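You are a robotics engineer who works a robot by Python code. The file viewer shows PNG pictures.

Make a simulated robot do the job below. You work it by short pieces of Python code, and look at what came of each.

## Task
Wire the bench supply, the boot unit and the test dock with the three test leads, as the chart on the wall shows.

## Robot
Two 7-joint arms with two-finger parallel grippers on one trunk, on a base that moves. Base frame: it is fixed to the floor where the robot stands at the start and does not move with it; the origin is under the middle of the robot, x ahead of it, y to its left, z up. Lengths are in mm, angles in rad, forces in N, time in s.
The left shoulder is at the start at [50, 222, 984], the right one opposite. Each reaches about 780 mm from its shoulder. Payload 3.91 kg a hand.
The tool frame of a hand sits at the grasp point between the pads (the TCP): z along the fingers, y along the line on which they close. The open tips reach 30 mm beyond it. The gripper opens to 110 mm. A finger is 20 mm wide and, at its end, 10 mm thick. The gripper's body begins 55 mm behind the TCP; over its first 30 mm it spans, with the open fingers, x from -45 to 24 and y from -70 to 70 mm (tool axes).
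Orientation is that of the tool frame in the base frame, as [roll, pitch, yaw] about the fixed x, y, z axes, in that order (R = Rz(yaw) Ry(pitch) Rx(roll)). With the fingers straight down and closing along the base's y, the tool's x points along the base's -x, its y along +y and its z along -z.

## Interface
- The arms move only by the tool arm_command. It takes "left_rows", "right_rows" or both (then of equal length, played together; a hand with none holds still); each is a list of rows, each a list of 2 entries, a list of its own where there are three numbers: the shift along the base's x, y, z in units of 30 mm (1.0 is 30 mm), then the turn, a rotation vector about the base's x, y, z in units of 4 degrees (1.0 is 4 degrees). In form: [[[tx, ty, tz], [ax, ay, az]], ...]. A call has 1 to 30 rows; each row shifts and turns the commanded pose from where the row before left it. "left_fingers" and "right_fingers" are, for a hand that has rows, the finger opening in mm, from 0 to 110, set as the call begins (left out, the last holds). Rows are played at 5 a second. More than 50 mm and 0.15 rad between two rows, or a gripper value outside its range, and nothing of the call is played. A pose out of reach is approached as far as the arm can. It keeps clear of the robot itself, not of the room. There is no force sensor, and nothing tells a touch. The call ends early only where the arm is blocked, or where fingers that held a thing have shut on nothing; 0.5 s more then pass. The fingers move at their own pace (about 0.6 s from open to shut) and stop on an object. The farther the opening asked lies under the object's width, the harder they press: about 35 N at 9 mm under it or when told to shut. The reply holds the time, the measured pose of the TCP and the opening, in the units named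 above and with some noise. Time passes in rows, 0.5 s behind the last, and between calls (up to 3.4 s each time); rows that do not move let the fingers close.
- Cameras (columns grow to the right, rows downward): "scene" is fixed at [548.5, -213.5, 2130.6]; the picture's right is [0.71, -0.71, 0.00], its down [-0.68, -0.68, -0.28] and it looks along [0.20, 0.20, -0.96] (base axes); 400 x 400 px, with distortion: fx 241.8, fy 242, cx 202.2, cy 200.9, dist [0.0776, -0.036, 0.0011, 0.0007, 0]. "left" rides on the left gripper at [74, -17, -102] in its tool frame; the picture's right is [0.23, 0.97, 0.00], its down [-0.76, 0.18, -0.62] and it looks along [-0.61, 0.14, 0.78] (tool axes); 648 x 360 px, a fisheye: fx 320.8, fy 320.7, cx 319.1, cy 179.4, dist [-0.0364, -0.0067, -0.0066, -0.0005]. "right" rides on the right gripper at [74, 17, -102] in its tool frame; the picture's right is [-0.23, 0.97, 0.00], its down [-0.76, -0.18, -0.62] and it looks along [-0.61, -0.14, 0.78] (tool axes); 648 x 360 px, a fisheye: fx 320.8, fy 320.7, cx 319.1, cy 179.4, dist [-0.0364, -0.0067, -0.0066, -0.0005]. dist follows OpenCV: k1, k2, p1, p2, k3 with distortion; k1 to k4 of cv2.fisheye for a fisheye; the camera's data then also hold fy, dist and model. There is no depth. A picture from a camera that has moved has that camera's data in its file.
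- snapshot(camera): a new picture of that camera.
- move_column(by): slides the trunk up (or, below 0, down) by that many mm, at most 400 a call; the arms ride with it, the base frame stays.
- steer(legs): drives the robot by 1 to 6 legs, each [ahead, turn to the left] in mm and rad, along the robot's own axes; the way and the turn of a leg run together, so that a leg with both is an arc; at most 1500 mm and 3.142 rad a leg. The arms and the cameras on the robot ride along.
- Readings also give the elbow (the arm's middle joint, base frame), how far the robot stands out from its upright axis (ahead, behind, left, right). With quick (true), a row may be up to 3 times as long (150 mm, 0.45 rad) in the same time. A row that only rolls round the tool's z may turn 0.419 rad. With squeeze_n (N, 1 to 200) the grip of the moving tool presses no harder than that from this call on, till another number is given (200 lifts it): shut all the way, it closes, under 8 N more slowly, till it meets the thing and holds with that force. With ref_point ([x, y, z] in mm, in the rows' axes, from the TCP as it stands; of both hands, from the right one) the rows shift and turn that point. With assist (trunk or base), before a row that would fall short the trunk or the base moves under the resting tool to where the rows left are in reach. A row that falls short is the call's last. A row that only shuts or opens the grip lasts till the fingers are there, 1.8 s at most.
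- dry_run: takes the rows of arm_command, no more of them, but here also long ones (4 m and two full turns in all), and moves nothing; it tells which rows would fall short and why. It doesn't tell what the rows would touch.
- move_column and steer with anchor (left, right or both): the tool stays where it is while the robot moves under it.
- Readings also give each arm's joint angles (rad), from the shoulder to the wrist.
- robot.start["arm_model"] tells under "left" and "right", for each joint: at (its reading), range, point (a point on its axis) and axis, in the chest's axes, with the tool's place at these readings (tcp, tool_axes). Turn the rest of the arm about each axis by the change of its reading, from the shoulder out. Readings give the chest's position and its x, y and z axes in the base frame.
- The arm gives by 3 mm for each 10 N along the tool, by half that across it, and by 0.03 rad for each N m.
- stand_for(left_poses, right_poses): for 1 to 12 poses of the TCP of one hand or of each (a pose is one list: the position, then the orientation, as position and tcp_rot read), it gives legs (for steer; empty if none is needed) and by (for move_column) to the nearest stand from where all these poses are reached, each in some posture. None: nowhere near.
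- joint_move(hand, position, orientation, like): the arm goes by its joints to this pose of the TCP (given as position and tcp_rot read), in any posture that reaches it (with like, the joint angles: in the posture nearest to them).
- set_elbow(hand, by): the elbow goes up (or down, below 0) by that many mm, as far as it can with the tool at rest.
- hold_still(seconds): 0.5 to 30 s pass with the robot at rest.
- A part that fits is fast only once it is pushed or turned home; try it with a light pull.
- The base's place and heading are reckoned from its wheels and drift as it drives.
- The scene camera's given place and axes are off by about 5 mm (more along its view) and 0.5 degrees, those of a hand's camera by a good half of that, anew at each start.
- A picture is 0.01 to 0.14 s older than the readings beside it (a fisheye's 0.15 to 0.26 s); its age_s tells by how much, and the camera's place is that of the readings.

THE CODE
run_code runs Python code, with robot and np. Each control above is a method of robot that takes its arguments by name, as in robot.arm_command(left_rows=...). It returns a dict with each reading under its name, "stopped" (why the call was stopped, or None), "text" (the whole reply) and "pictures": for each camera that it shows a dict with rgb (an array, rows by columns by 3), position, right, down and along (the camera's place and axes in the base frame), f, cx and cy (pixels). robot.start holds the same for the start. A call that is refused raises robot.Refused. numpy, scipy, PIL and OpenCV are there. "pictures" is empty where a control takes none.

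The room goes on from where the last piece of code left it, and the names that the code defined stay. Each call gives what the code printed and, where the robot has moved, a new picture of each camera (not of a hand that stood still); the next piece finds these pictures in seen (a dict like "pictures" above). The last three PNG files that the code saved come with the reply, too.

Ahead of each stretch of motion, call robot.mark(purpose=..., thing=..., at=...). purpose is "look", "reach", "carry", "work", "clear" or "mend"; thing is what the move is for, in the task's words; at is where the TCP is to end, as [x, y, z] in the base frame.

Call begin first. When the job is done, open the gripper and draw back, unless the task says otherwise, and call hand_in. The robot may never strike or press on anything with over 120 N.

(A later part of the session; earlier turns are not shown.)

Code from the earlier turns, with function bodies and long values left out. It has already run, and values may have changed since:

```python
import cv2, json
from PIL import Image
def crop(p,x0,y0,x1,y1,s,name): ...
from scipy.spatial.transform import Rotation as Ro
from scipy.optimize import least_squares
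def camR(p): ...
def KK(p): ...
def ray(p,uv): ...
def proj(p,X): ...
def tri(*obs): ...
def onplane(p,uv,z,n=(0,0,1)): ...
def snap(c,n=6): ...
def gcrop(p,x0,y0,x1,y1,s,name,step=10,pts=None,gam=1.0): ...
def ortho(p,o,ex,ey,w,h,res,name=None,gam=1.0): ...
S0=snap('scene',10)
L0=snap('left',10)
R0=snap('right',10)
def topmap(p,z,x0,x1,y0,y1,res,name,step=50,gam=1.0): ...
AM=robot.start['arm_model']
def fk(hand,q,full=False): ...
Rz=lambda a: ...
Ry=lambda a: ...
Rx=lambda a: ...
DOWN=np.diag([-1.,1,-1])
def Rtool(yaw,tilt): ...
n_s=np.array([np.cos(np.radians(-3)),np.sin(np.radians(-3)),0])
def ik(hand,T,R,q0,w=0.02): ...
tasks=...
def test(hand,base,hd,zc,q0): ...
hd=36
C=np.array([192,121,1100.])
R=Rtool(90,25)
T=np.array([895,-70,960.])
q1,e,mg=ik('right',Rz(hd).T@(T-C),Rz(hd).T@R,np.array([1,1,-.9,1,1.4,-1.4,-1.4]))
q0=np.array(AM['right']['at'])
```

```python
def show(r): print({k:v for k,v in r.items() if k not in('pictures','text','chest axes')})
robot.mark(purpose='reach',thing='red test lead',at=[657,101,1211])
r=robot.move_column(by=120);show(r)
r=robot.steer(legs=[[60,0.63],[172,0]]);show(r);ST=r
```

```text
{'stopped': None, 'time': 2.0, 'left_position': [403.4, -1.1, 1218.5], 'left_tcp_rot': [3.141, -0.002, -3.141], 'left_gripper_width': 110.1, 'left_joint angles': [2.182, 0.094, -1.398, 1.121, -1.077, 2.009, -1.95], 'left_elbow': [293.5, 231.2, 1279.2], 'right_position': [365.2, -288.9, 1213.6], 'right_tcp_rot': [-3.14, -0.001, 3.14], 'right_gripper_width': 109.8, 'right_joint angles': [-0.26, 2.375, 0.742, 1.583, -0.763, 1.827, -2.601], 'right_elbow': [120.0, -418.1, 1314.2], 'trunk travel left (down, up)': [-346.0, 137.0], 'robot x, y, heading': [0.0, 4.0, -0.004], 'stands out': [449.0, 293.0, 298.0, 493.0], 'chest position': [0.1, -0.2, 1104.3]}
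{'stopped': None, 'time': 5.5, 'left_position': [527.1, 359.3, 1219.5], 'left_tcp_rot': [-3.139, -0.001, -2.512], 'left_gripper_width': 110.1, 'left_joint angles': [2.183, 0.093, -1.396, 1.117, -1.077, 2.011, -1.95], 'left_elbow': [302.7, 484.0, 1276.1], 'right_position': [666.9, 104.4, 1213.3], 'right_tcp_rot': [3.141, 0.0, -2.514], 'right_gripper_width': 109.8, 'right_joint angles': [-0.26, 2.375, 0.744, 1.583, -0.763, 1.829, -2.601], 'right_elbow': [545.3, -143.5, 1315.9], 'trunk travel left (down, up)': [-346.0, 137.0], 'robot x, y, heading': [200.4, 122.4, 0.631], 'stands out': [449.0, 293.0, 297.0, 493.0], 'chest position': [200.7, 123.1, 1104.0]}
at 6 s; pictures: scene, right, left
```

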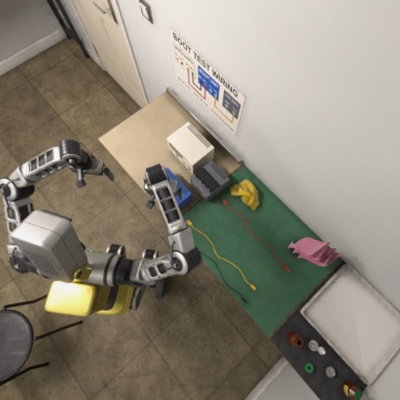

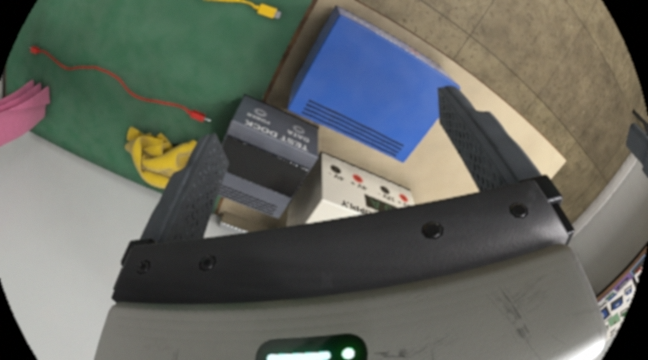

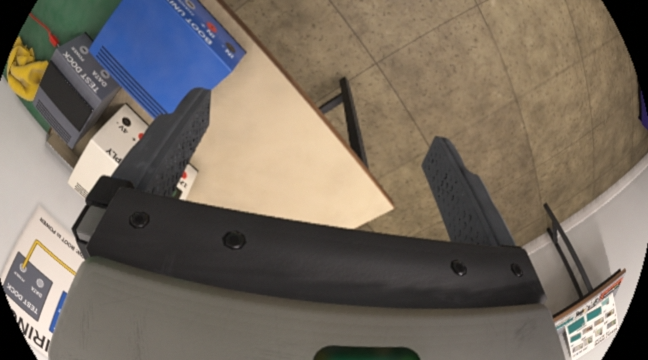

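```python
R1=snap('right',8);L1=snap('left',8)
from scipy.interpolate import PchipInterpolator
from scipy.spatial.transform import Slerp
def pose(r,h): return np.array(r[h+'_position'],float),Ro.from_euler('xyz',r[h+'_tcp_rot']).as_matrix()
CMD={h:pose(ST,h) for h in('left','right')}
def plan(h,wps,v=35.,w=0.11,nmin=1,start=None):
    ps=[start or CMD[h]]+[(np.array(p,float),R) for p,R in wps]
    d=[max(np.linalg.norm(b[0]-a[0])/v,Ro.from_matrix(b[1]@a[1].T).magnitude()/w,1e-3) for a,b in zip(ps,ps[1:])]
    s=np.r_[0,np.cumsum(d)];n=max(nmin,int(np.ceil(s[-1]))+(2 if s[-1]>3 else 0))
    wt=np.ones(n)
    if n>4: wt[0]=wt[-1]=.35;wt[1]=wt[-2]=.7
    u=np.r_[0,np.cumsum(wt)]/wt.sum()*s[-1];u[-1]=s[-1];u=np.minimum(u,s[-1])
    X=PchipInterpolator(s,np.array([p for p,R in ps]))(u);Rs=Slerp(s,Ro.from_matrix([R for p,R in ps]))(u)
    return [[((X[i+1]-X[i])/30).tolist(),(np.degrees((Rs[i+1]*Rs[i].inv()).as_rotvec())/4).tolist()] for i in range(n)],ps[-1]
def go(h,wps,fingers=None,v=35.,w=0.11,nmin=1,check=True,**kw):
    global ST
    rows,end=plan(h,wps,v,w,nmin)
    assert len(rows)<=30,len(rows)
    a={h+'_rows':rows}
    if fingers is not None:a[h+'_fingers']=fingers
    r=robot.arm_command(**a,**kw);ST=r
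    p,R=pose(r,h)
    print('rows',len(rows),'stopped',r['stopped'],'pos',p,'err',p-end[0],'rot err',np.degrees(Ro.from_matrix(R@end[1].T).as_rotvec()),'grip',r[h+'_gripper_width'],'\n  q',r[h+'_joint angles'],'elbow',r[h+'_elbow'],'chest',r['chest position'])
    CMD[h]=end if r['stopped'] is None else (p,R)
    if r['stopped'] is not None: print(r['text'])
    return r
def dry(h,wps,**kw):
    rows,end=plan(h,wps,**kw);print(len(rows),robot.dry_run(**{h+'_rows':rows})['text'])
wp=[([450,540,1215],Rtool(5,45))]
dry('left',wp)
gcrop(R1,180,80,420,230,5,'a.png')
```

```text
11 every row is in reach
at 6 s; pictures: scene, a.png
```

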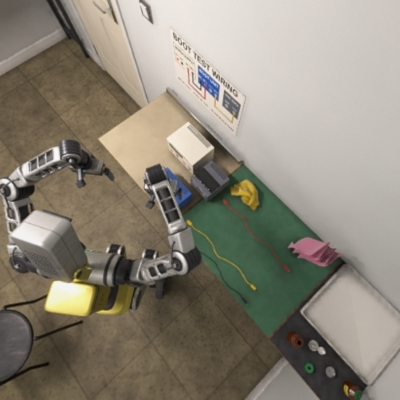

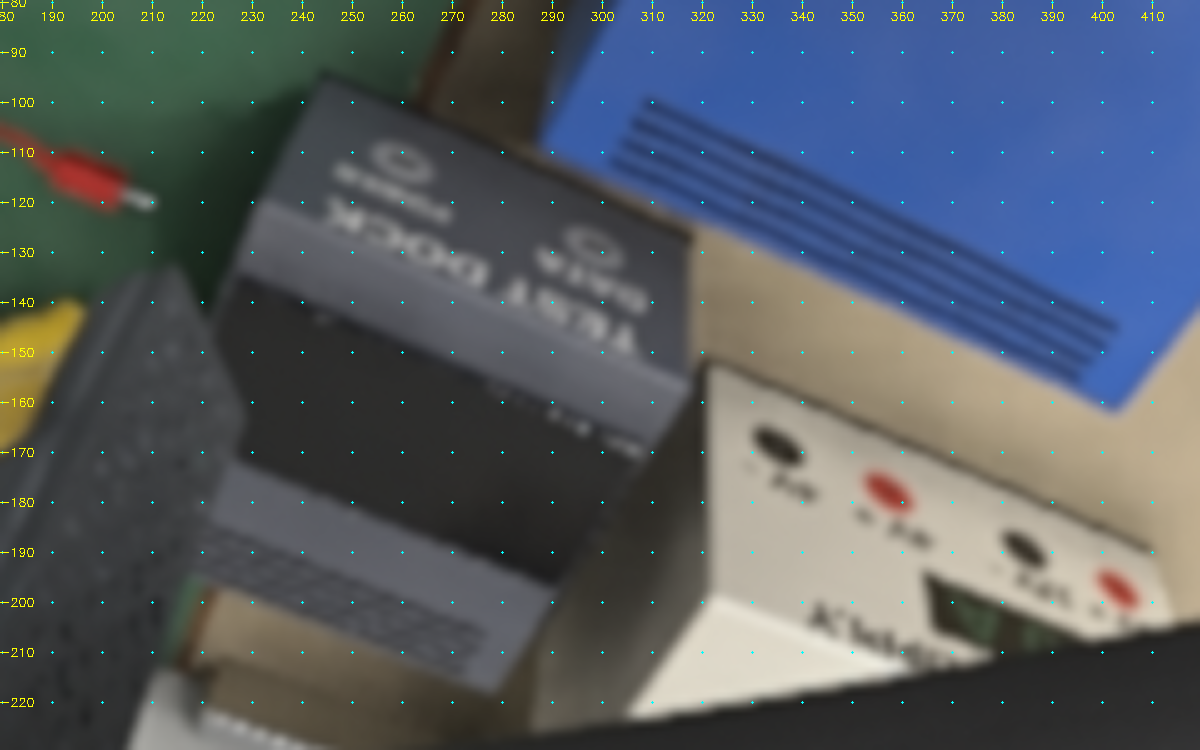

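```python
wp=[([530,560,1215],Rtool(-8,44))]
rows,end=plan('left',wp);t=robot.dry_run(left_rows=rows)['text'];print(t)
if 'every row' in t:
    robot.mark(purpose='look',thing='chart on the wall',at=[530,560,1215])
    go('left',wp)
    L2=snap('left',12)
    ortho(L2,(1215,720,1330),(-.07,-.997,0),(0,0,-1),620,400,.5,'a.png')
```

```text
left hand would fall short: row 12 (row 12: joint 7 at its end (1 is at the shoulder); short by 5.0 mm and 0.035 rad; another posture of the arm reaches the last pose; with assist the robot looks for a place from which the rows are in reach)
at 6 s; pictures: scene
```

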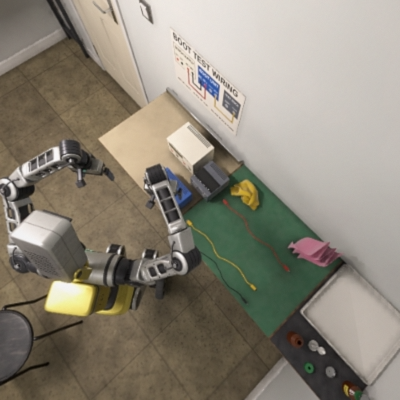

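```python
wp=[([510,530,1215],Rtool(-3,44))]
rows,end=plan('left',wp);t=robot.dry_run(left_rows=rows)['text'];print(t)
if 'every row' in t:
    robot.mark(purpose='look',thing='chart on the wall',at=[510,530,1215])
    go('left',wp)
    L2=snap('left',12)
    ortho(L2,(1215,720,1330),(-.07,-.997,0),(0,0,-1),620,400,.5,'a.png')
```

```text
every row is in reach
rows 12 stopped None pos [ 510.3  532.  1214.3] err [ 0.3  2.  -0.7] rot err [ 0.192  0.044 -0.06 ] grip 110.1 
  q [2.035, 0.834, -1.34, 1.689, -1.375, 1.346, -2.855] elbow [140.8, 611.0, 1205.7] chest [201.0, 123.3, 1104.0]
at 8 s; pictures: scene, left, a.png
```

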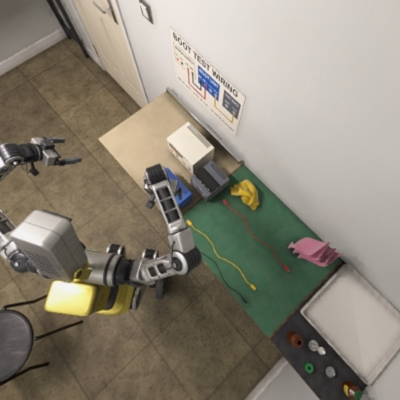

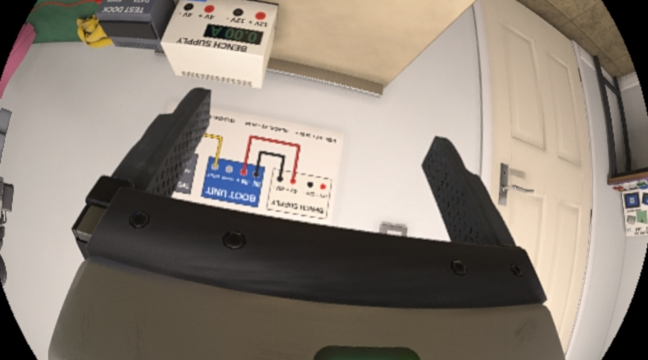

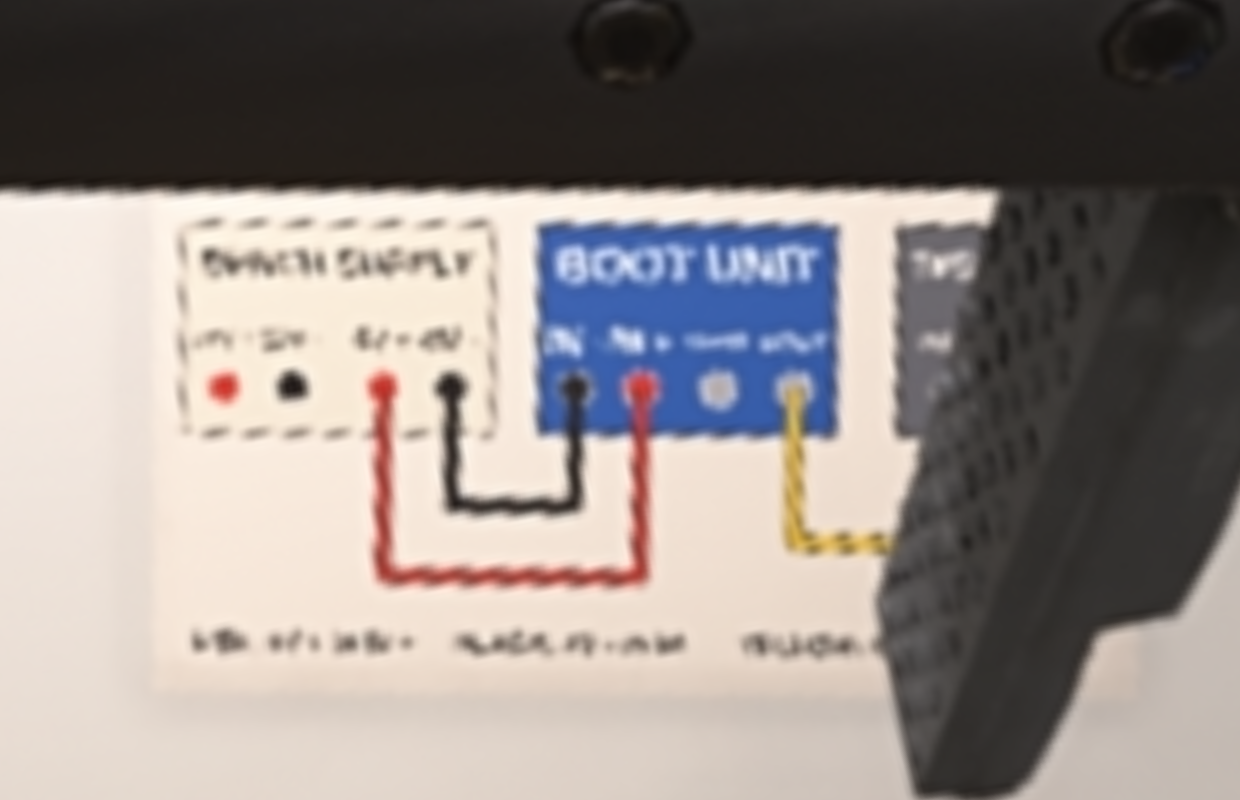

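```python
ortho(L1,(1215,500,1330),(-.07,-.997,0),(0,0,-1),420,400,.5,'a.png')
topmap(R1,806,820,1060,-140,100,.25,'b.png',20)
print('red',onplane(R1,(197,116),807),onplane(R1,(210.5,120.5),807))
print('dock bottom',onplane(R1,(244,94.5),804),onplane(R1,(318,127.5),804))
print('supply bottom',onplane(R1,(321,152),804),onplane(R1,(409.5,189.5),804))
print('blue top back',onplane(R1,(287.5,108),898),onplane(R1,(402.5,162.5),898))
def face(a,b):
    d=b-a;n=np.array([d[1],-d[0],0]);n/=np.linalg.norm(n);print('yaw',np.degrees(np.arctan2(n[1],n[0])));return n,n@a
n,c=face(onplane(R1,(244,94.5),804),onplane(R1,(318,127.5),804))
print([onplane(R1,uv,c,n) for uv in[(260,112.2),(298,129.2),(231,119.5),(317.5,156.5)]])
n,c=face(onplane(R1,(321,152),804),onplane(R1,(409.5,189.5),804))
print([onplane(R1,uv,c,n) for uv in[(335.3,168.7),(357.3,178),(384.2,189.3),(403.2,197.5),(321.8,198.5)]])
face(onplane(R1,(287.5,108),898),onplane(R1,(402.5,162.5),898))
gcrop(R1,150,70,550,250,3,'c.png',step=20,pts=[CMD['right'][0]+CMD['right'][1]@np.array([x,y,z]) for x in(-10,10) for y in(-55,55) for z in(0,30)],gam=.6)
```

```text
red [920.5   -34.345 807.   ] [920.676  -6.444 807.   ]
dock bottom [849.233  39.636 804.   ] [862.465 185.906 804.   ]
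supply bottom [909.865 212.131 804.   ] [922.591 425.466 804.   ]
blue top back [800.61  112.434 898.   ] [818.035 317.633 898.   ]
yaw -5.168998513899369
[array([852.635,  77.246, 841.004]), array([859.016, 147.784, 841.792]), array([849.172,  38.964, 898.758]), array([862.412, 185.322, 898.011])]
yaw -3.413902889376163
[array([911.614, 241.453, 839.999]), array([914.434, 288.72 , 841.092]), array([918.135, 350.762, 841.952]), array([920.965, 398.196, 843.142]), array([909.909, 212.863, 936.325])]
yaw -4.853675484442832
at 8 s; pictures: a.png, b.png, c.png
```

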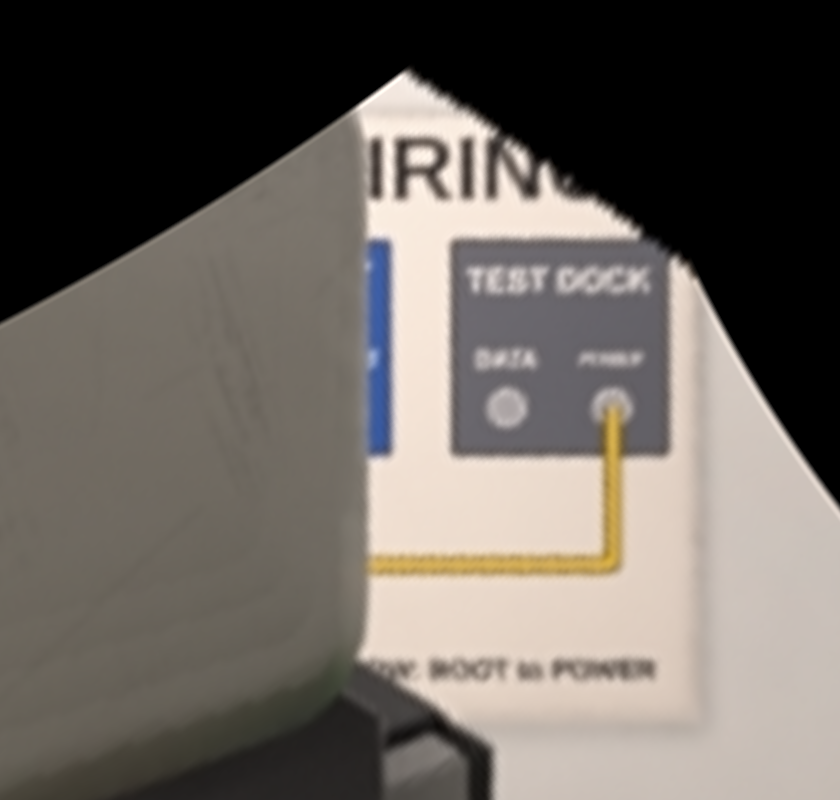

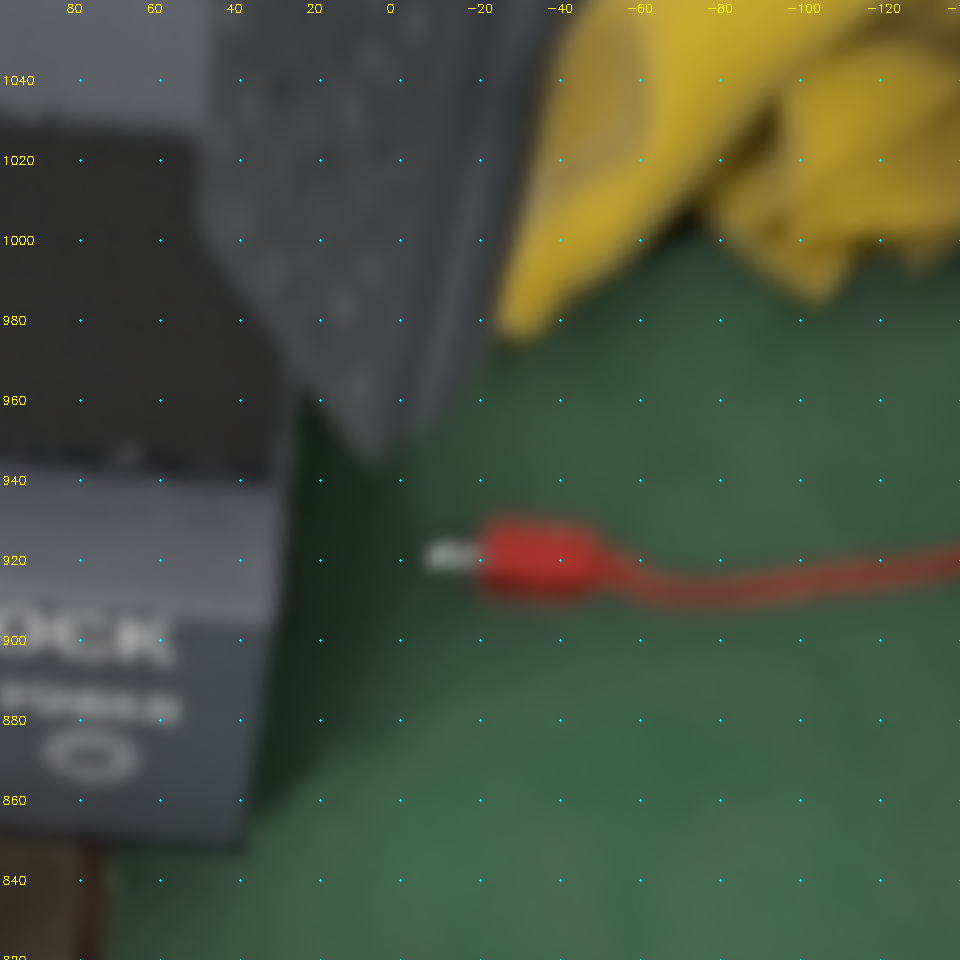

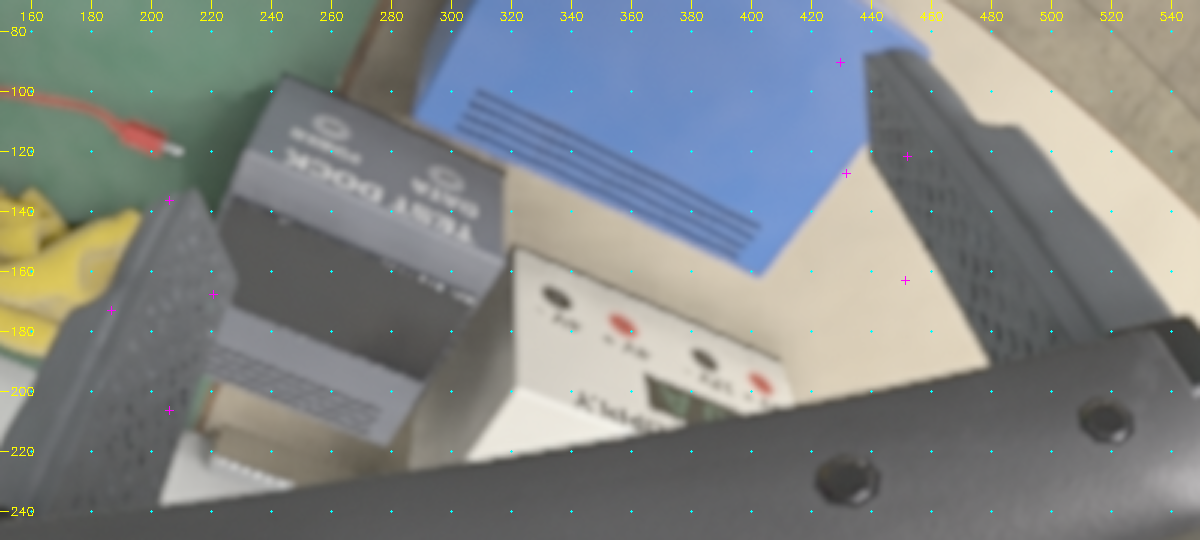

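```python
C=np.array([200.8,123,1104.]);hd=np.degrees(0.631)
def ikw(T,R,q0): return ik('right',Rz(hd).T@(np.array(T)-C),Rz(hd).T@R,np.array(q0,float))
R=Rtool(89,24);T=np.array([918,-36,807.])-R[:,2]*(25+95)
q1,e,mg=ikw(T,R,[1,1,-.7,.8,1.4,-1.4,-1.4]);print(T,q1,e,mg)
robot.mark(purpose='reach',thing='red test lead',at=T.round().tolist())
try:
    r=robot.joint_move(hand='right',position=T.tolist(),orientation=Ro.from_matrix(R).as_euler('xyz').tolist(),like=q1.tolist());show(r);ST=r;CMD['right']=(T,R)
except robot.Refused as ex: print('refused',ex)
```

```text
[917.148 -84.801 916.625] [ 1.213  1.206 -0.972  0.743  1.707 -1.591 -1.413] 0.00030147238231788823 0.4164564871628955
{'stopped': None, 'time': 14.3, 'left_position': [510.4, 532.0, 1214.4], 'left_tcp_rot': [3.139, 0.767, 3.088], 'left_gripper_width': 110.1, 'left_joint angles': [2.035, 0.834, -1.34, 1.689, -1.375, 1.346, -2.854], 'left_elbow': [140.8, 611.0, 1205.7], 'right_position': [917.8, -84.0, 916.0], 'right_tcp_rot': [3.139, 0.418, -1.589], 'right_gripper_width': 109.8, 'right_joint angles': [1.208, 1.197, -0.951, 0.731, 1.691, -1.599, -1.417], 'right_elbow': [630.9, -175.8, 1071.3], 'trunk travel left (down, up)': [-346.0, 137.0], 'robot x, y, heading': [200.9, 122.7, 0.631], 'stands out': [553.0, 293.0, 497.0, 708.0], 'chest position': [201.1, 123.4, 1104.2]}
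at 14 s; pictures: scene, right
```

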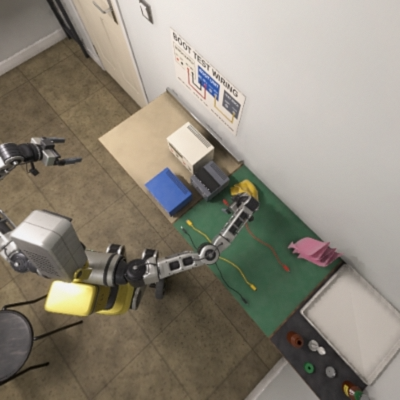

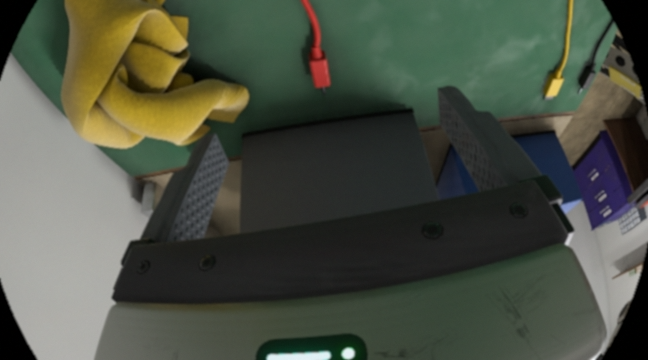

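```python
R2=snap('right',12)
V={'R0':R0,'R1':R1,'R2':R2}
def rel(p,r):
    T,R=pose(r,'right');return R.T@(p['position']-T),Ro.from_matrix(R.T@camR(p)).as_rotvec()
print(rel(R0,robot.start),rel(R2,ST))
for i in range(4):
    s=robot.snapshot(camera='right');print({k:v for k,v in s.items() if k in('time','right_position','right_tcp_rot','right_joint angles')},s['pictures']['right']['position'],s['pictures']['right']['along'])
print(s.keys())
gcrop(R2,280,30,360,110,11,'a.png',gam=.7)
gcrop(R2,170,90,290,200,8,'b.png',gam=.6)
gcrop(R2,390,70,510,180,8,'c.png',gam=.6)
```

```text
(array([  73.432,   17.92 , -102.655]), array([-0.48 , -0.602,  1.725])) (array([  73.233,   16.588, -103.391]), array([-0.478, -0.604,  1.725]))
{} [ 899.5 -192.6  980.8] [ 0.157  0.869 -0.468]
{} [ 899.5 -192.6  980.8] [ 0.157  0.869 -0.468]
{} [ 899.5 -192.6  980.8] [ 0.157  0.869 -0.468]
{} [ 899.5 -192.6  980.8] [ 0.157  0.869 -0.468]
dict_keys(['stopped', 'text', 'taken', 'pictures'])
at 14 s; pictures: a.png, b.png, c.png
```

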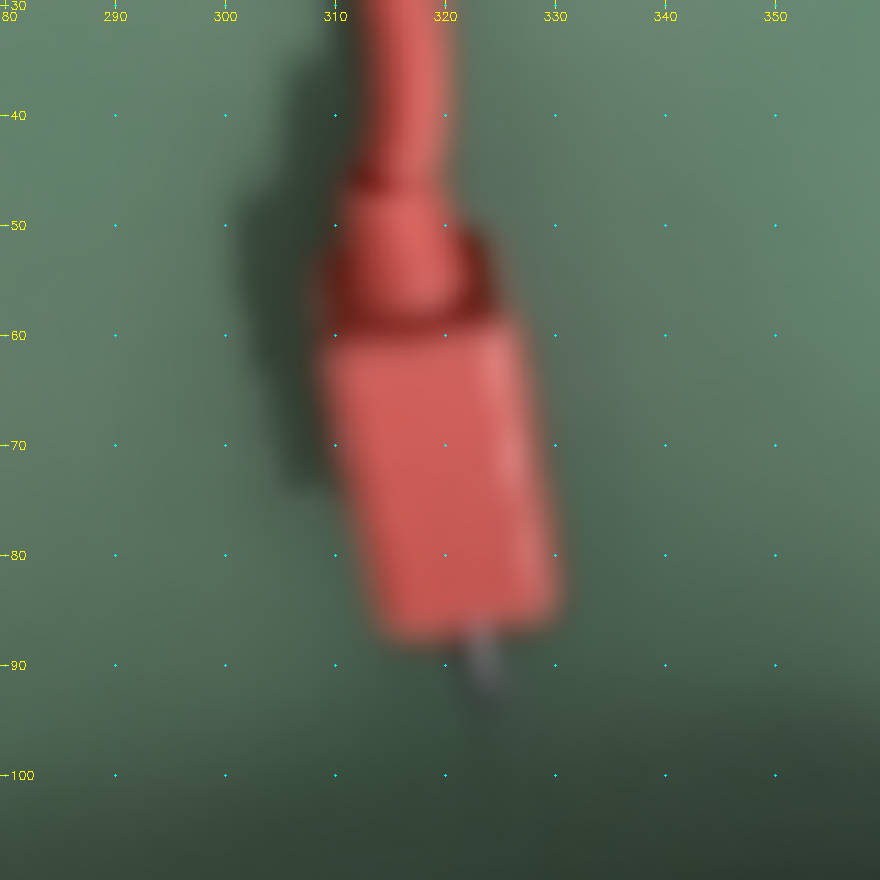

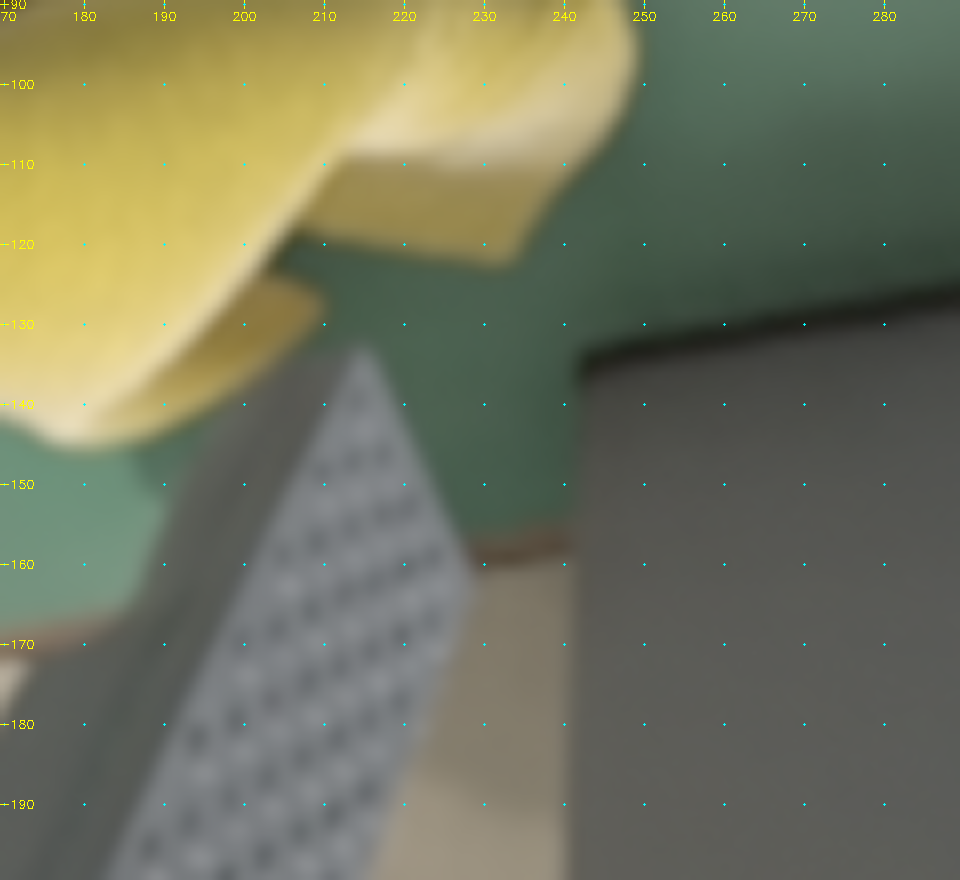

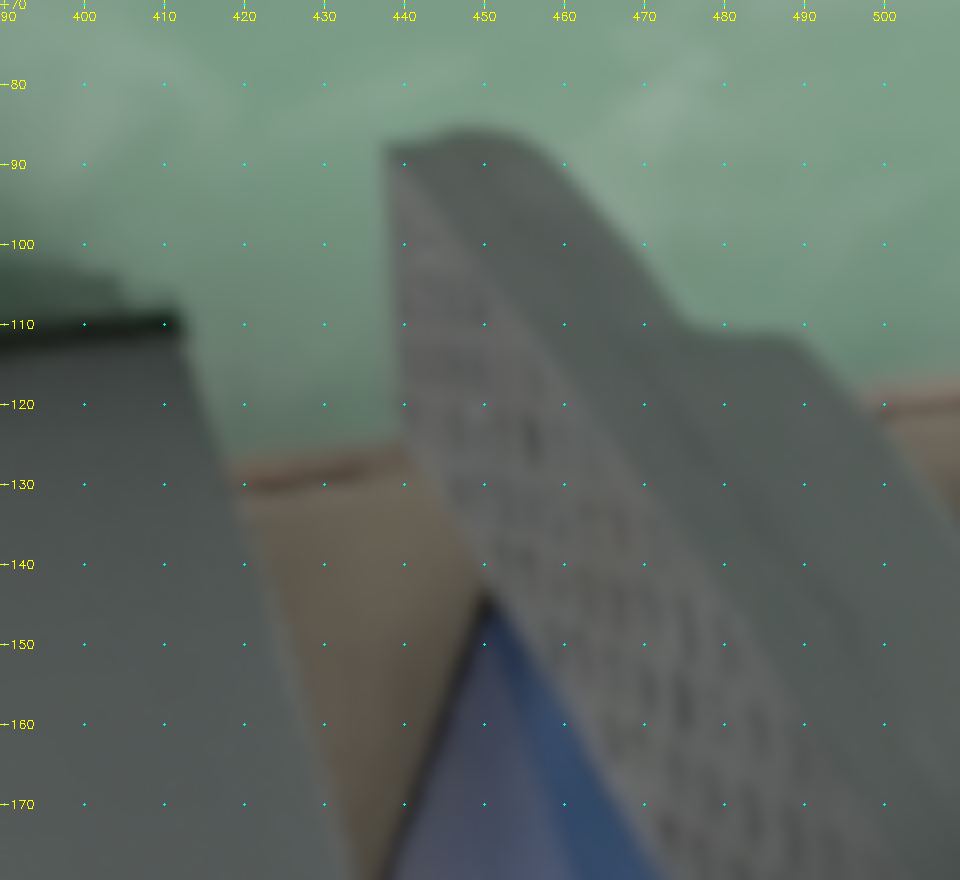

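```python
RELS=[rel(R0,robot.start),rel(R2,ST)]
T,R=CMD['right'];print('cmd rel',R.T@(R2['position']-T),Ro.from_matrix(R.T@camR(R2)).as_rotvec())
t,r_=fk('right',AM['right']['at']);print('fk rel',r_.T@(R0['position']-t-[0,0,984.2]),Ro.from_matrix(r_.T@camR(R0)).as_rotvec())
MT=np.array([73.6,17.2,-102.5]);MR=Ro.from_rotvec(np.mean([x[1] for x in RELS],0)).as_matrix()
def toolof(p):
    R=camR(p)@MR.T;return p['position']-R@MT,R
def cam(p,c,tool=False):
    T,R=(np.zeros(3),np.eye(3)) if tool else toolof(p)
    q=dict(p);M=R@Ro.from_rotvec(c[3:6]).as_matrix()@MR
    q['position']=T+R@(MT+c[:3]);q['right'],q['down'],q['along']=M.T;return q
FING=[((10,-55,30),(215,131.5)),((-10,-55,30),(229.3,162.5)),((10,55,30),(437.3,87.2)),((-10,55,30),(439.5,123.3))]
def f(c):
    q=cam(R2,c,True)
    return np.r_[np.concatenate([(proj(q,X)-uv)/.6 for X,uv in FING]),c[:3]/3,c[3:]/.005]
s=least_squares(f,np.zeros(6));CAL=s.x;print(CAL,s.fun)
a,b=cam(R1,CAL),cam(R2,CAL)
print('dock corner',tri((a,(244,94.5)),(b,(412,111.5))),tri((R1,(244,94.5)),(R2,(412,111.5))))
print('pin tip',tri((a,(210.5,120.3)),(b,(324.6,93.5))))
for z in (808,811,814): print(z,[onplane(b,uv,z) for uv in[(308.8,61),(326.3,58.7),(330.7,86),(313.8,88.5)]])
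gcrop(R2,520,50,620,110,10,'a.png',gam=.7)
gcrop(R1,230,0,330,40,10,'b.png',gam=.7)
gcrop(R1,180,85,260,135,13,'c.png',gam=.7)
```

```text
cmd rel [  72.644   15.764 -102.591] [-0.478 -0.602  1.727]
fk rel [  72.568   17.456 -102.447] [-0.478 -0.602  1.725]
[-0.69  -3.773 -1.493  0.004 -0.001 -0.004] [-0.003 -0.011  0.156  0.697  0.321 -0.555 -0.567 -0.013 -0.23  -1.258 -0.498  0.882 -0.162 -0.71 ]
dock corner (array([853.912,  36.891, 808.284]), array([0.575, 1.11 ])) (array([849.335,  39.913, 804.827]), array([0.287, 0.548]))
pin tip (array([925.164,  -9.455, 810.107]), array([0.176, 0.419]))
808 [array([929.06 , -44.159, 808.   ]), array([916.704, -42.562, 808.   ]), array([919.368, -13.876, 808.   ]), array([932.5  , -15.226, 808.   ])]
811 [array([928.616, -46.712, 811.   ]), array([916.473, -45.143, 811.   ]), array([919.091, -16.951, 811.   ]), array([931.997, -18.277, 811.   ])]
814 [array([928.173, -49.266, 814.   ]), array([916.242, -47.724, 814.   ]), array([918.814, -20.025, 814.   ]), array([931.495, -21.328, 814.   ])]
at 14 s; pictures: a.png, b.png, c.png
```

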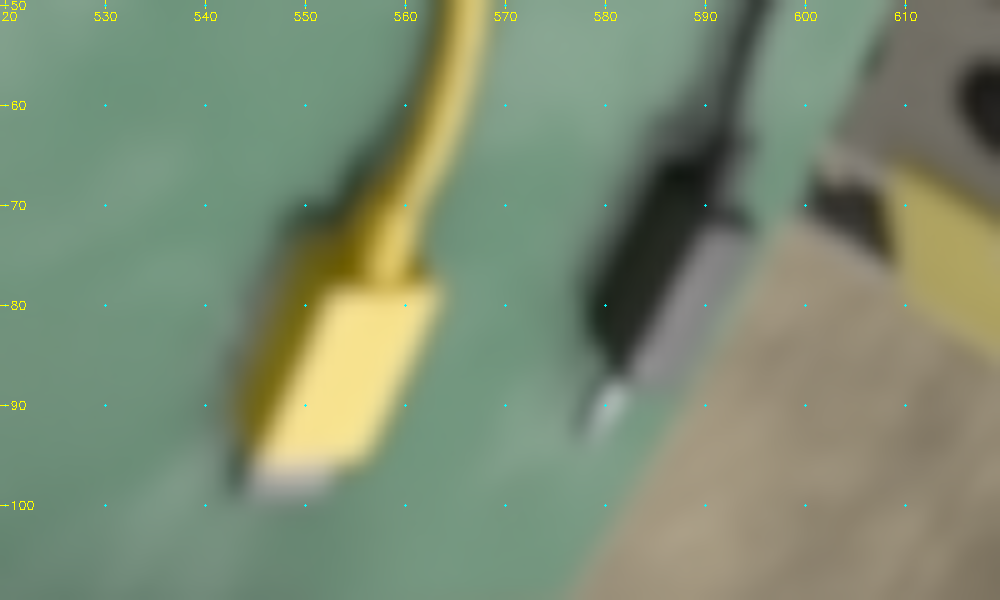

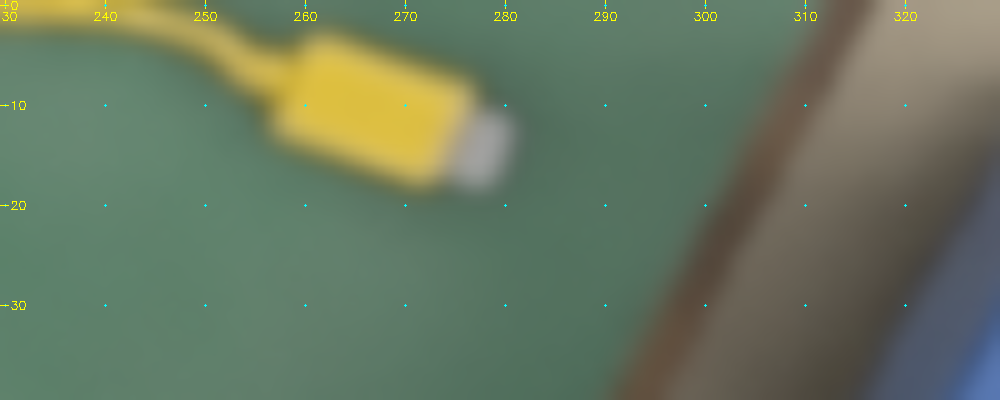

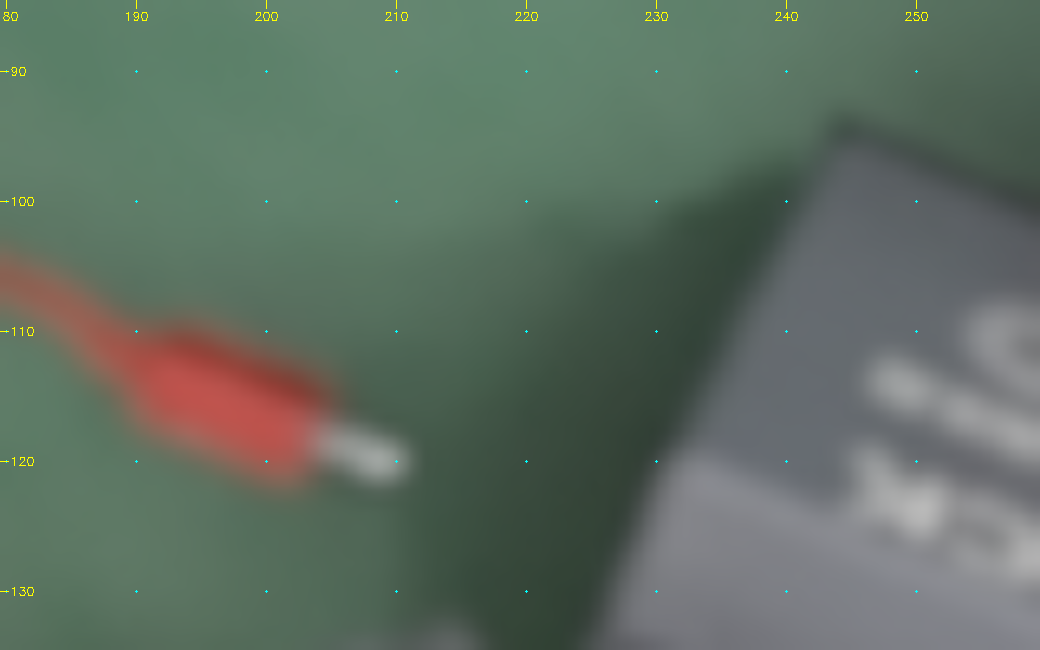

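```python
def look(name,n=10):
    p=snap('right',n);V[name]=p;RELS.append(rel(p,ST));p['cmd']=CMD['right'];p['read']=pose(ST,'right');p['q']=ST['right_joint angles'];p['chest']=ST['chest position'];p['grip']=ST['right_gripper_width']
    T,R=toolof(p);print(name,'tool from cam',T,'vs cmd',T-p['cmd'][0],np.degrees(Ro.from_matrix(R@p['cmd'][1].T).as_rotvec()),'rel',RELS[-1][0]);return p
R=Rtool(84.5,24);T=np.array([923.5,-36,809.])-R[:,2]*(29+28)
go('right',[(T,R)],fingers=36,v=20)
p=look('R3')
gcrop(p,260,70,400,180,8,'a.png',gam=.6,pts=[toolof(p)[0]])
```

```text
rows 6 stopped None pos [921.2 -59.1 860.6] err [-0.078 -0.023 -0.472] rot err [0.035 0.291 0.233] grip 35.5 
  q [1.063, 1.159, -0.941, 0.764, 1.728, -1.435, -1.333] elbow [630.2, -169.9, 1052.5] chest [201.0, 123.3, 1104.2]
R3 tool from cam [922.267 -58.912 861.287] vs cmd [0.989 0.165 0.215] [-0.016  0.172  0.269] rel [  73.013   16.225 -103.037]
at 16 s; pictures: scene, right, a.png
```

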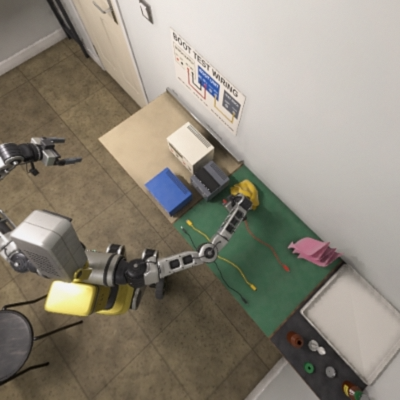

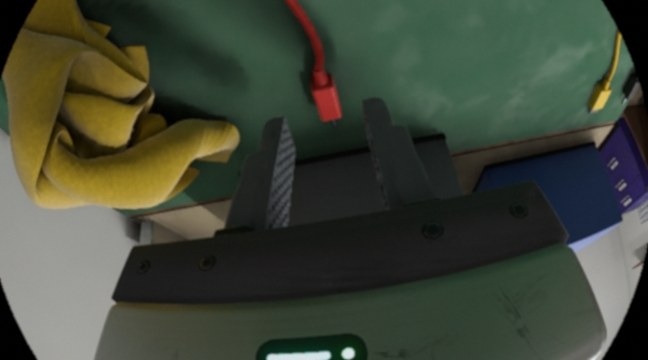

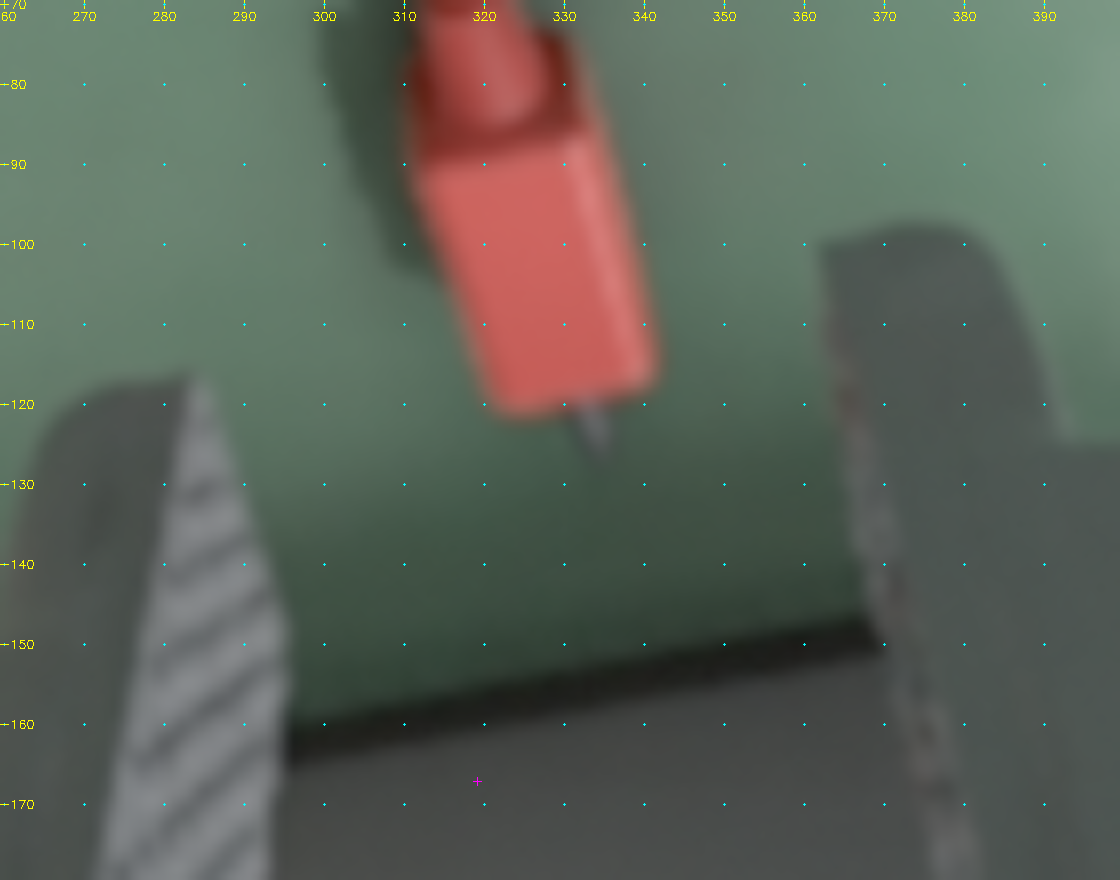

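```python
MT=np.array([73.0,16.6,-102.8]);MR=Ro.from_rotvec([-0.478,-0.6025,1.7255]).as_matrix()
FING=FING[:4]+[((10,-17.85,30),(283.8,115.6)),((-10,-17.85,30),(295.9,148.5)),((10,17.85,30),(361.4,99.6)),((-10,17.85,30),(366.2,135))]
OBS={}  # name -> {view:(u,v,sigma)}
def add(nm,**kw):
    for k,v in kw.items(): OBS.setdefault(nm,{})[k]=tuple(v)+((.5,) if len(v)==2 else ())
add('dockc',R1=(244,94.8),R2=(412,111.5))
add('rp1',R2=(308.8,61),R3=(310.7,90.8),R1=(189,116.5,1));add('rp2',R2=(326.3,58.7),R3=(333,86),R1=(192,111,1))
add('rp3',R2=(330.7,86),R3=(342.5,117.7),R1=(204.5,116.5,1));add('rp4',R2=(313.8,88.5),R3=(321.3,122.7),R1=(202.3,122.7,.7))
add('rpin',R1=(210.7,120.4),R2=(324.6,93.3,1),R3=(335.2,127.7,1))
add('yp1',R1=(256.2,12.7),R2=(552.3,78.5));add('yp2',R1=(260.8,2.6),R2=(563.7,77.8));add('yp3',R1=(277.5,8),R2=(556.5,95.7));add('yp4',R1=(272.8,18.8),R2=(545,96))
def hp(im):
    g=np.log(im.astype(np.float32).mean(2)+8);return cv2.GaussianBlur(g,(0,0),1)-cv2.GaussianBlur(g,(0,0),7)
def patch(p,X,ex,ey,n,res):
    u,v=np.meshgrid(np.arange(-n,n+1)*res,np.arange(-n,n+1)*res)
    m=proj(p,np.array(X)+u.reshape(-1,1)*np.array(ex)+v.reshape(-1,1)*np.array(ey)).reshape(u.shape+(2,)).astype(np.float32)
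    return cv2.remap(p['rgb'].astype(np.float32),m[...,0],m[...,1],cv2.INTER_CUBIC).clip(0,255),m
def match(va,vb,X,ex,ey,n=24,res=.7,sr=10):
    a,b=cam(V[va],CAL),cam(V[vb],CAL)
    A,ma=patch(a,X,ex,ey,n+sr,res);B,mb=patch(b,X,ex,ey,n+sr,res)
    for m in(ma,mb):
        m=m[sr:-sr,sr:-sr]
        if m[...,0].min()<25 or m[...,0].max()>620 or m[...,1].min()<1 or m[...,1].max()>235:return None
    cc=cv2.matchTemplate(hp(B),hp(A)[sr:-sr,sr:-sr],cv2.TM_CCOEFF_NORMED);j,i=np.unravel_index(cc.argmax(),cc.shape)
    if min(i,j)<1 or max(i,j)>2*sr-1:return None
    g=np.array([cc[j,i+1]-cc[j,i-1],cc[j+1,i]-cc[j-1,i]])/2
    hxy=(cc[j+1,i+1]+cc[j-1,i-1]-cc[j+1,i-1]-cc[j-1,i+1])/4
    H=np.array([[cc[j,i+1]+cc[j,i-1]-2*cc[j,i],hxy],[hxy,cc[j+1,i]+cc[j-1,i]-2*cc[j,i]]]);ev=np.linalg.eigvalsh(-H)
    if ev[0]<=0:return None
    d=(np.array([i,j])-sr-np.linalg.solve(H,g))*res
    return cc[j,i],proj(a,X),proj(b,np.array(X)+d[0]*np.array(ex)+d[1]*np.array(ey)),d,ev
for x in range(700,900,35):
    for y in range(-110,30,35):
        for vb in('R3','R1'):
            m=match('R2',vb,(x,y,803),(1,0,0),(0,1,0),res=.9)
            if m and m[0]>.6: print(x,y,vb,round(float(m[0]),2),m[3],m[4])
def BA(views=None,verbose=True,sp=.35,sr=.001):
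    global CAL,PTS,DV
    vs=sorted({v for o in OBS.values() if len(o)>1 for v in o});nm=[k for k,o in OBS.items() if len(o)>1]
    X0=np.array([tri(*[(cam(V[v],CAL),o[:2]) for v,o in OBS[k].items()])[0] for k in nm])
    idx={v:[i for i,k in enumerate(nm) if v in OBS[k]] for v in vs};ob={v:np.array([OBS[nm[i]][v] for i in idx[v]]) for v in vs}
    FX=np.array([a for a,b in FING],float);FU=np.array([b for a,b in FING])
    def f(x):
        c=x[:6];X=x[7+6*len(vs):].reshape(-1,3)
        out=[((proj(cam(R2,c,True),FX+[0,0,x[6]])-FU)/.6).ravel(),c[:3]/3,c[3:]/.005,[x[6]/.4]]
        for j,v in enumerate(vs):
            d=x[7+6*j:13+6*j];out+=[((proj(adj(cam(V[v],c),d),X[idx[v]])-ob[v][:,:2])/ob[v][:,2:]).ravel()]
            out+=[d[:3]/(sp if v!='R0' else np.array([10,10,.5])),d[3:]/(sr if v!='R0' else np.array([.001,.001,.02]))]
        return np.concatenate(out)
    s=least_squares(f,np.r_[CAL,0,np.zeros(6*len(vs)),X0.ravel()],x_scale='jac',loss='soft_l1',f_scale=2,max_nfev=25)
    CAL=s.x[:6];DV={v:s.x[7+6*j:13+6*j] for j,v in enumerate(vs)};PTS=dict(zip(nm,s.x[7+6*len(vs):].reshape(-1,3)))
    sd=np.sqrt(np.diag(np.linalg.inv(s.jac.T@s.jac)))
    print('CAL',CAL[:3],np.degrees(CAL[3:]),'sd',sd[:3],np.degrees(sd[3:6]),'dz',s.x[6],'rms',np.sqrt(np.mean(s.fun**2)))
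    if verbose:
        for i,k in enumerate(nm):
            if not k.startswith('_'): print(k,PTS[k],sd[7+6*len(vs)+3*i:][:3],{v:round(float(np.linalg.norm(proj(cv(v),PTS[k])-o[:2])),1) for v,o in OBS[k].items()})
def adj(q,d):
    q=dict(q);M=Ro.from_rotvec(d[3:]).as_matrix()@camR(q);q['position']=q['position']+d[:3];q['right'],q['down'],q['along']=M.T;return q
DV={}
def cv(v): return adj(cam(V[v],CAL),DV.get(v,np.zeros(6)))
BA();print(DV)
gcrop(V['R3'],420,70,630,160,6,'a.png',gam=.6)
```

```text
735 -5 R3 0.93 [ 3.548 -5.977] [0.034 0.063]
770 -40 R3 0.98 [ 2.354 -5.173] [0.041 0.06 ]
770 -5 R3 0.97 [ 2.145 -5.526] [0.036 0.062]
805 -40 R3 0.97 [ 1.59  -4.332] [0.047 0.097]
840 -40 R3 0.98 [ 1.103 -3.987] [0.043 0.048]
840 -5 R3 0.71 [ 1.505 -6.59 ] [0.019 0.034]
875 -40 R3 0.88 [ 0.133 -4.311] [0.022 0.05 ]
CAL [-0.29  -3.784 -1.463] [ 0.028  0.003 -0.349] sd [0.401 0.442 0.602] [0.135 0.147 0.143] dz -0.02520995717703187 rms 0.6702941166235423
dockc [852.962  38.719 805.542] [0.682 1.218 1.146] {'R1': 0.2, 'R2': 0.1}
rp1 [927.64  -49.746 812.141] [0.533 1.698 1.832] {'R2': 0.2, 'R3': 0.1, 'R1': 0.2}
rp2 [916.118 -46.62  810.084] [0.468 1.718 1.84 ] {'R2': 0.7, 'R3': 0.5, 'R1': 0.1}
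rp3 [918.048 -19.113 810.5  ] [0.458 1.87  1.683] {'R2': 0.5, 'R3': 0.3, 'R1': 0.6}
rp4 [930.666 -21.22  811.703] [0.493 1.49  1.387] {'R2': 0.2, 'R3': 0.3, 'R1': 0.7}
rpin [924.984  -7.252 806.696] [0.616 1.302 1.321] {'R1': 0.2, 'R2': 0.7, 'R3': 0.7}
yp1 [704.82   11.519 810.681] [0.987 1.023 1.007] {'R1': 0.2, 'R2': 0.1}
yp2 [686.837  12.57  809.933] [1.032 1.032 1.027] {'R1': 0.3, 'R2': 0.2}
yp3 [686.235  40.369 810.559] [1.019 1.044 1.064] {'R1': 0.2, 'R2': 0.1}
yp4 [704.692  39.128 810.47 ] [1.043 1.06  1.071] {'R1': 0.6, 'R2': 0.4}
{'R1': array([ 0.019,  0.086, -0.022,  0.   , -0.   ,  0.   ]), 'R2': array([ 0.19 , -0.541, -0.385, -0.001, -0.   , -0.   ]), 'R3': array([-0.211,  0.394,  0.419,  0.001,  0.   ,  0.   ])}
at 16 s; pictures: a.png
```

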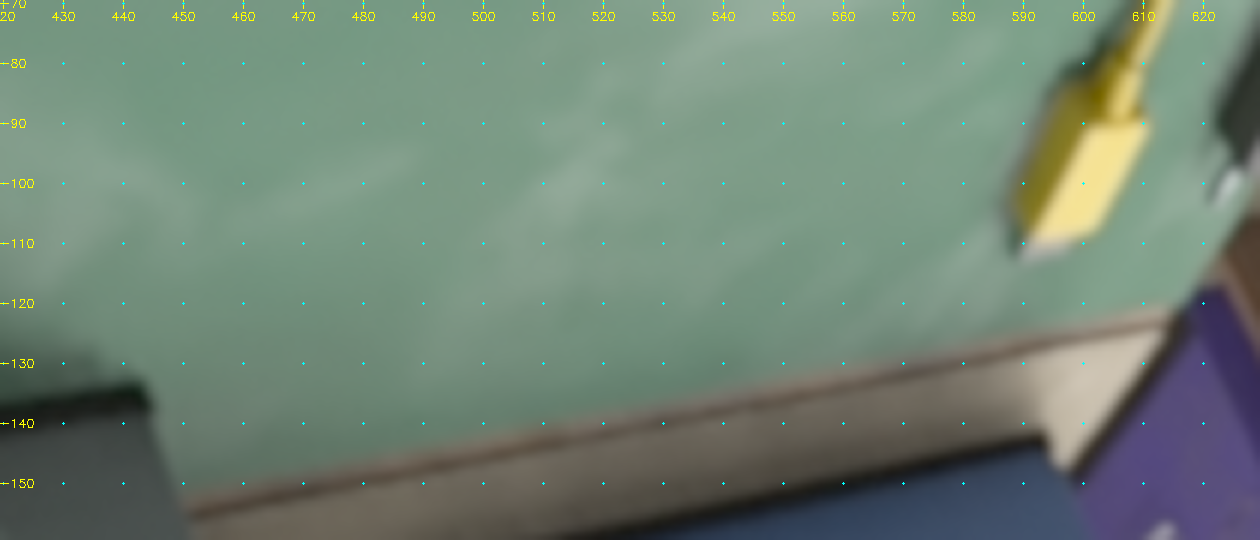

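```python
ps=[robot.snapshot(camera='right') for i in range(5)];print([(s['taken'],s['pictures']['right']['age_s']) for s in ps],ps[0]['text'])
ST=robot.hold_still(seconds=0.5);show(ST)
p=look('R3b')
def shift(a,b,box):
    x0,y0,x1,y1=box;A=hp(a['rgb'])[y0:y1,x0:x1];B=hp(b['rgb'])[y0:y1,x0:x1]
    return cv2.findTransformECC(A,B,np.eye(2,3,dtype=np.float32),cv2.MOTION_TRANSLATION,(3,100,1e-6),None,1)[1][:,2]
print(shift(V['R3'],p,(290,20,355,135)),shift(V['R3'],p,(40,20,230,180)))
print(V['R3']['position'],p['position'],V['R3']['along']*1000,p['along']*1000)
for v in('R3','R3b'):
    t,r_=fk('right',V[v]['q']);print(Rz(hd)@t+C)
t,r_=fk('right',[1.208, 1.197, -0.951, 0.731, 1.691, -1.599, -1.417]);print(Rz(hd)@t+C,toolof(R2)[0])
```

```text
[('', 0.197), ('', 0.197), ('', 0.197), ('', 0.197), ('', 0.197)] taken
{'stopped': None, 'time': 16.6, 'left_position': [510.2, 531.9, 1214.5], 'left_tcp_rot': [3.14, 0.769, 3.087], 'left_gripper_width': 110.1, 'left_joint angles': [2.035, 0.834, -1.34, 1.689, -1.375, 1.346, -2.854], 'left_elbow': [140.8, 611.0, 1205.7], 'right_position': [921.2, -59.1, 860.6], 'right_tcp_rot': [3.138, 0.419, -1.665], 'right_gripper_width': 35.5, 'right_joint angles': [1.063, 1.159, -0.941, 0.764, 1.728, -1.435, -1.333], 'right_elbow': [630.2, -169.9, 1052.5], 'trunk travel left (down, up)': [-346.0, 137.0], 'robot x, y, heading': [200.9, 122.7, 0.631], 'stands out': [552.0, 293.0, 497.0, 686.0], 'chest position': [201.0, 123.3, 1104.2]}
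R3b tool from cam [921.643 -59.219 860.779] vs cmd [ 0.365 -0.142 -0.293] [0.04  0.161 0.269] rel [  73.054   16.019 -102.978]
[0.073 0.135] [0.131 0.015]
[ 895.4 -165.8  925.1] [ 895.4 -165.8  925. ] [ 219.7  855.9 -468.1] [ 219.8  855.8 -468.1]
[921.514 -61.139 860.835]
[921.514 -61.139 860.835]
[917.89  -84.824 916.481] [917.971 -84.42  916.547]
at 17 s; pictures: scene
```

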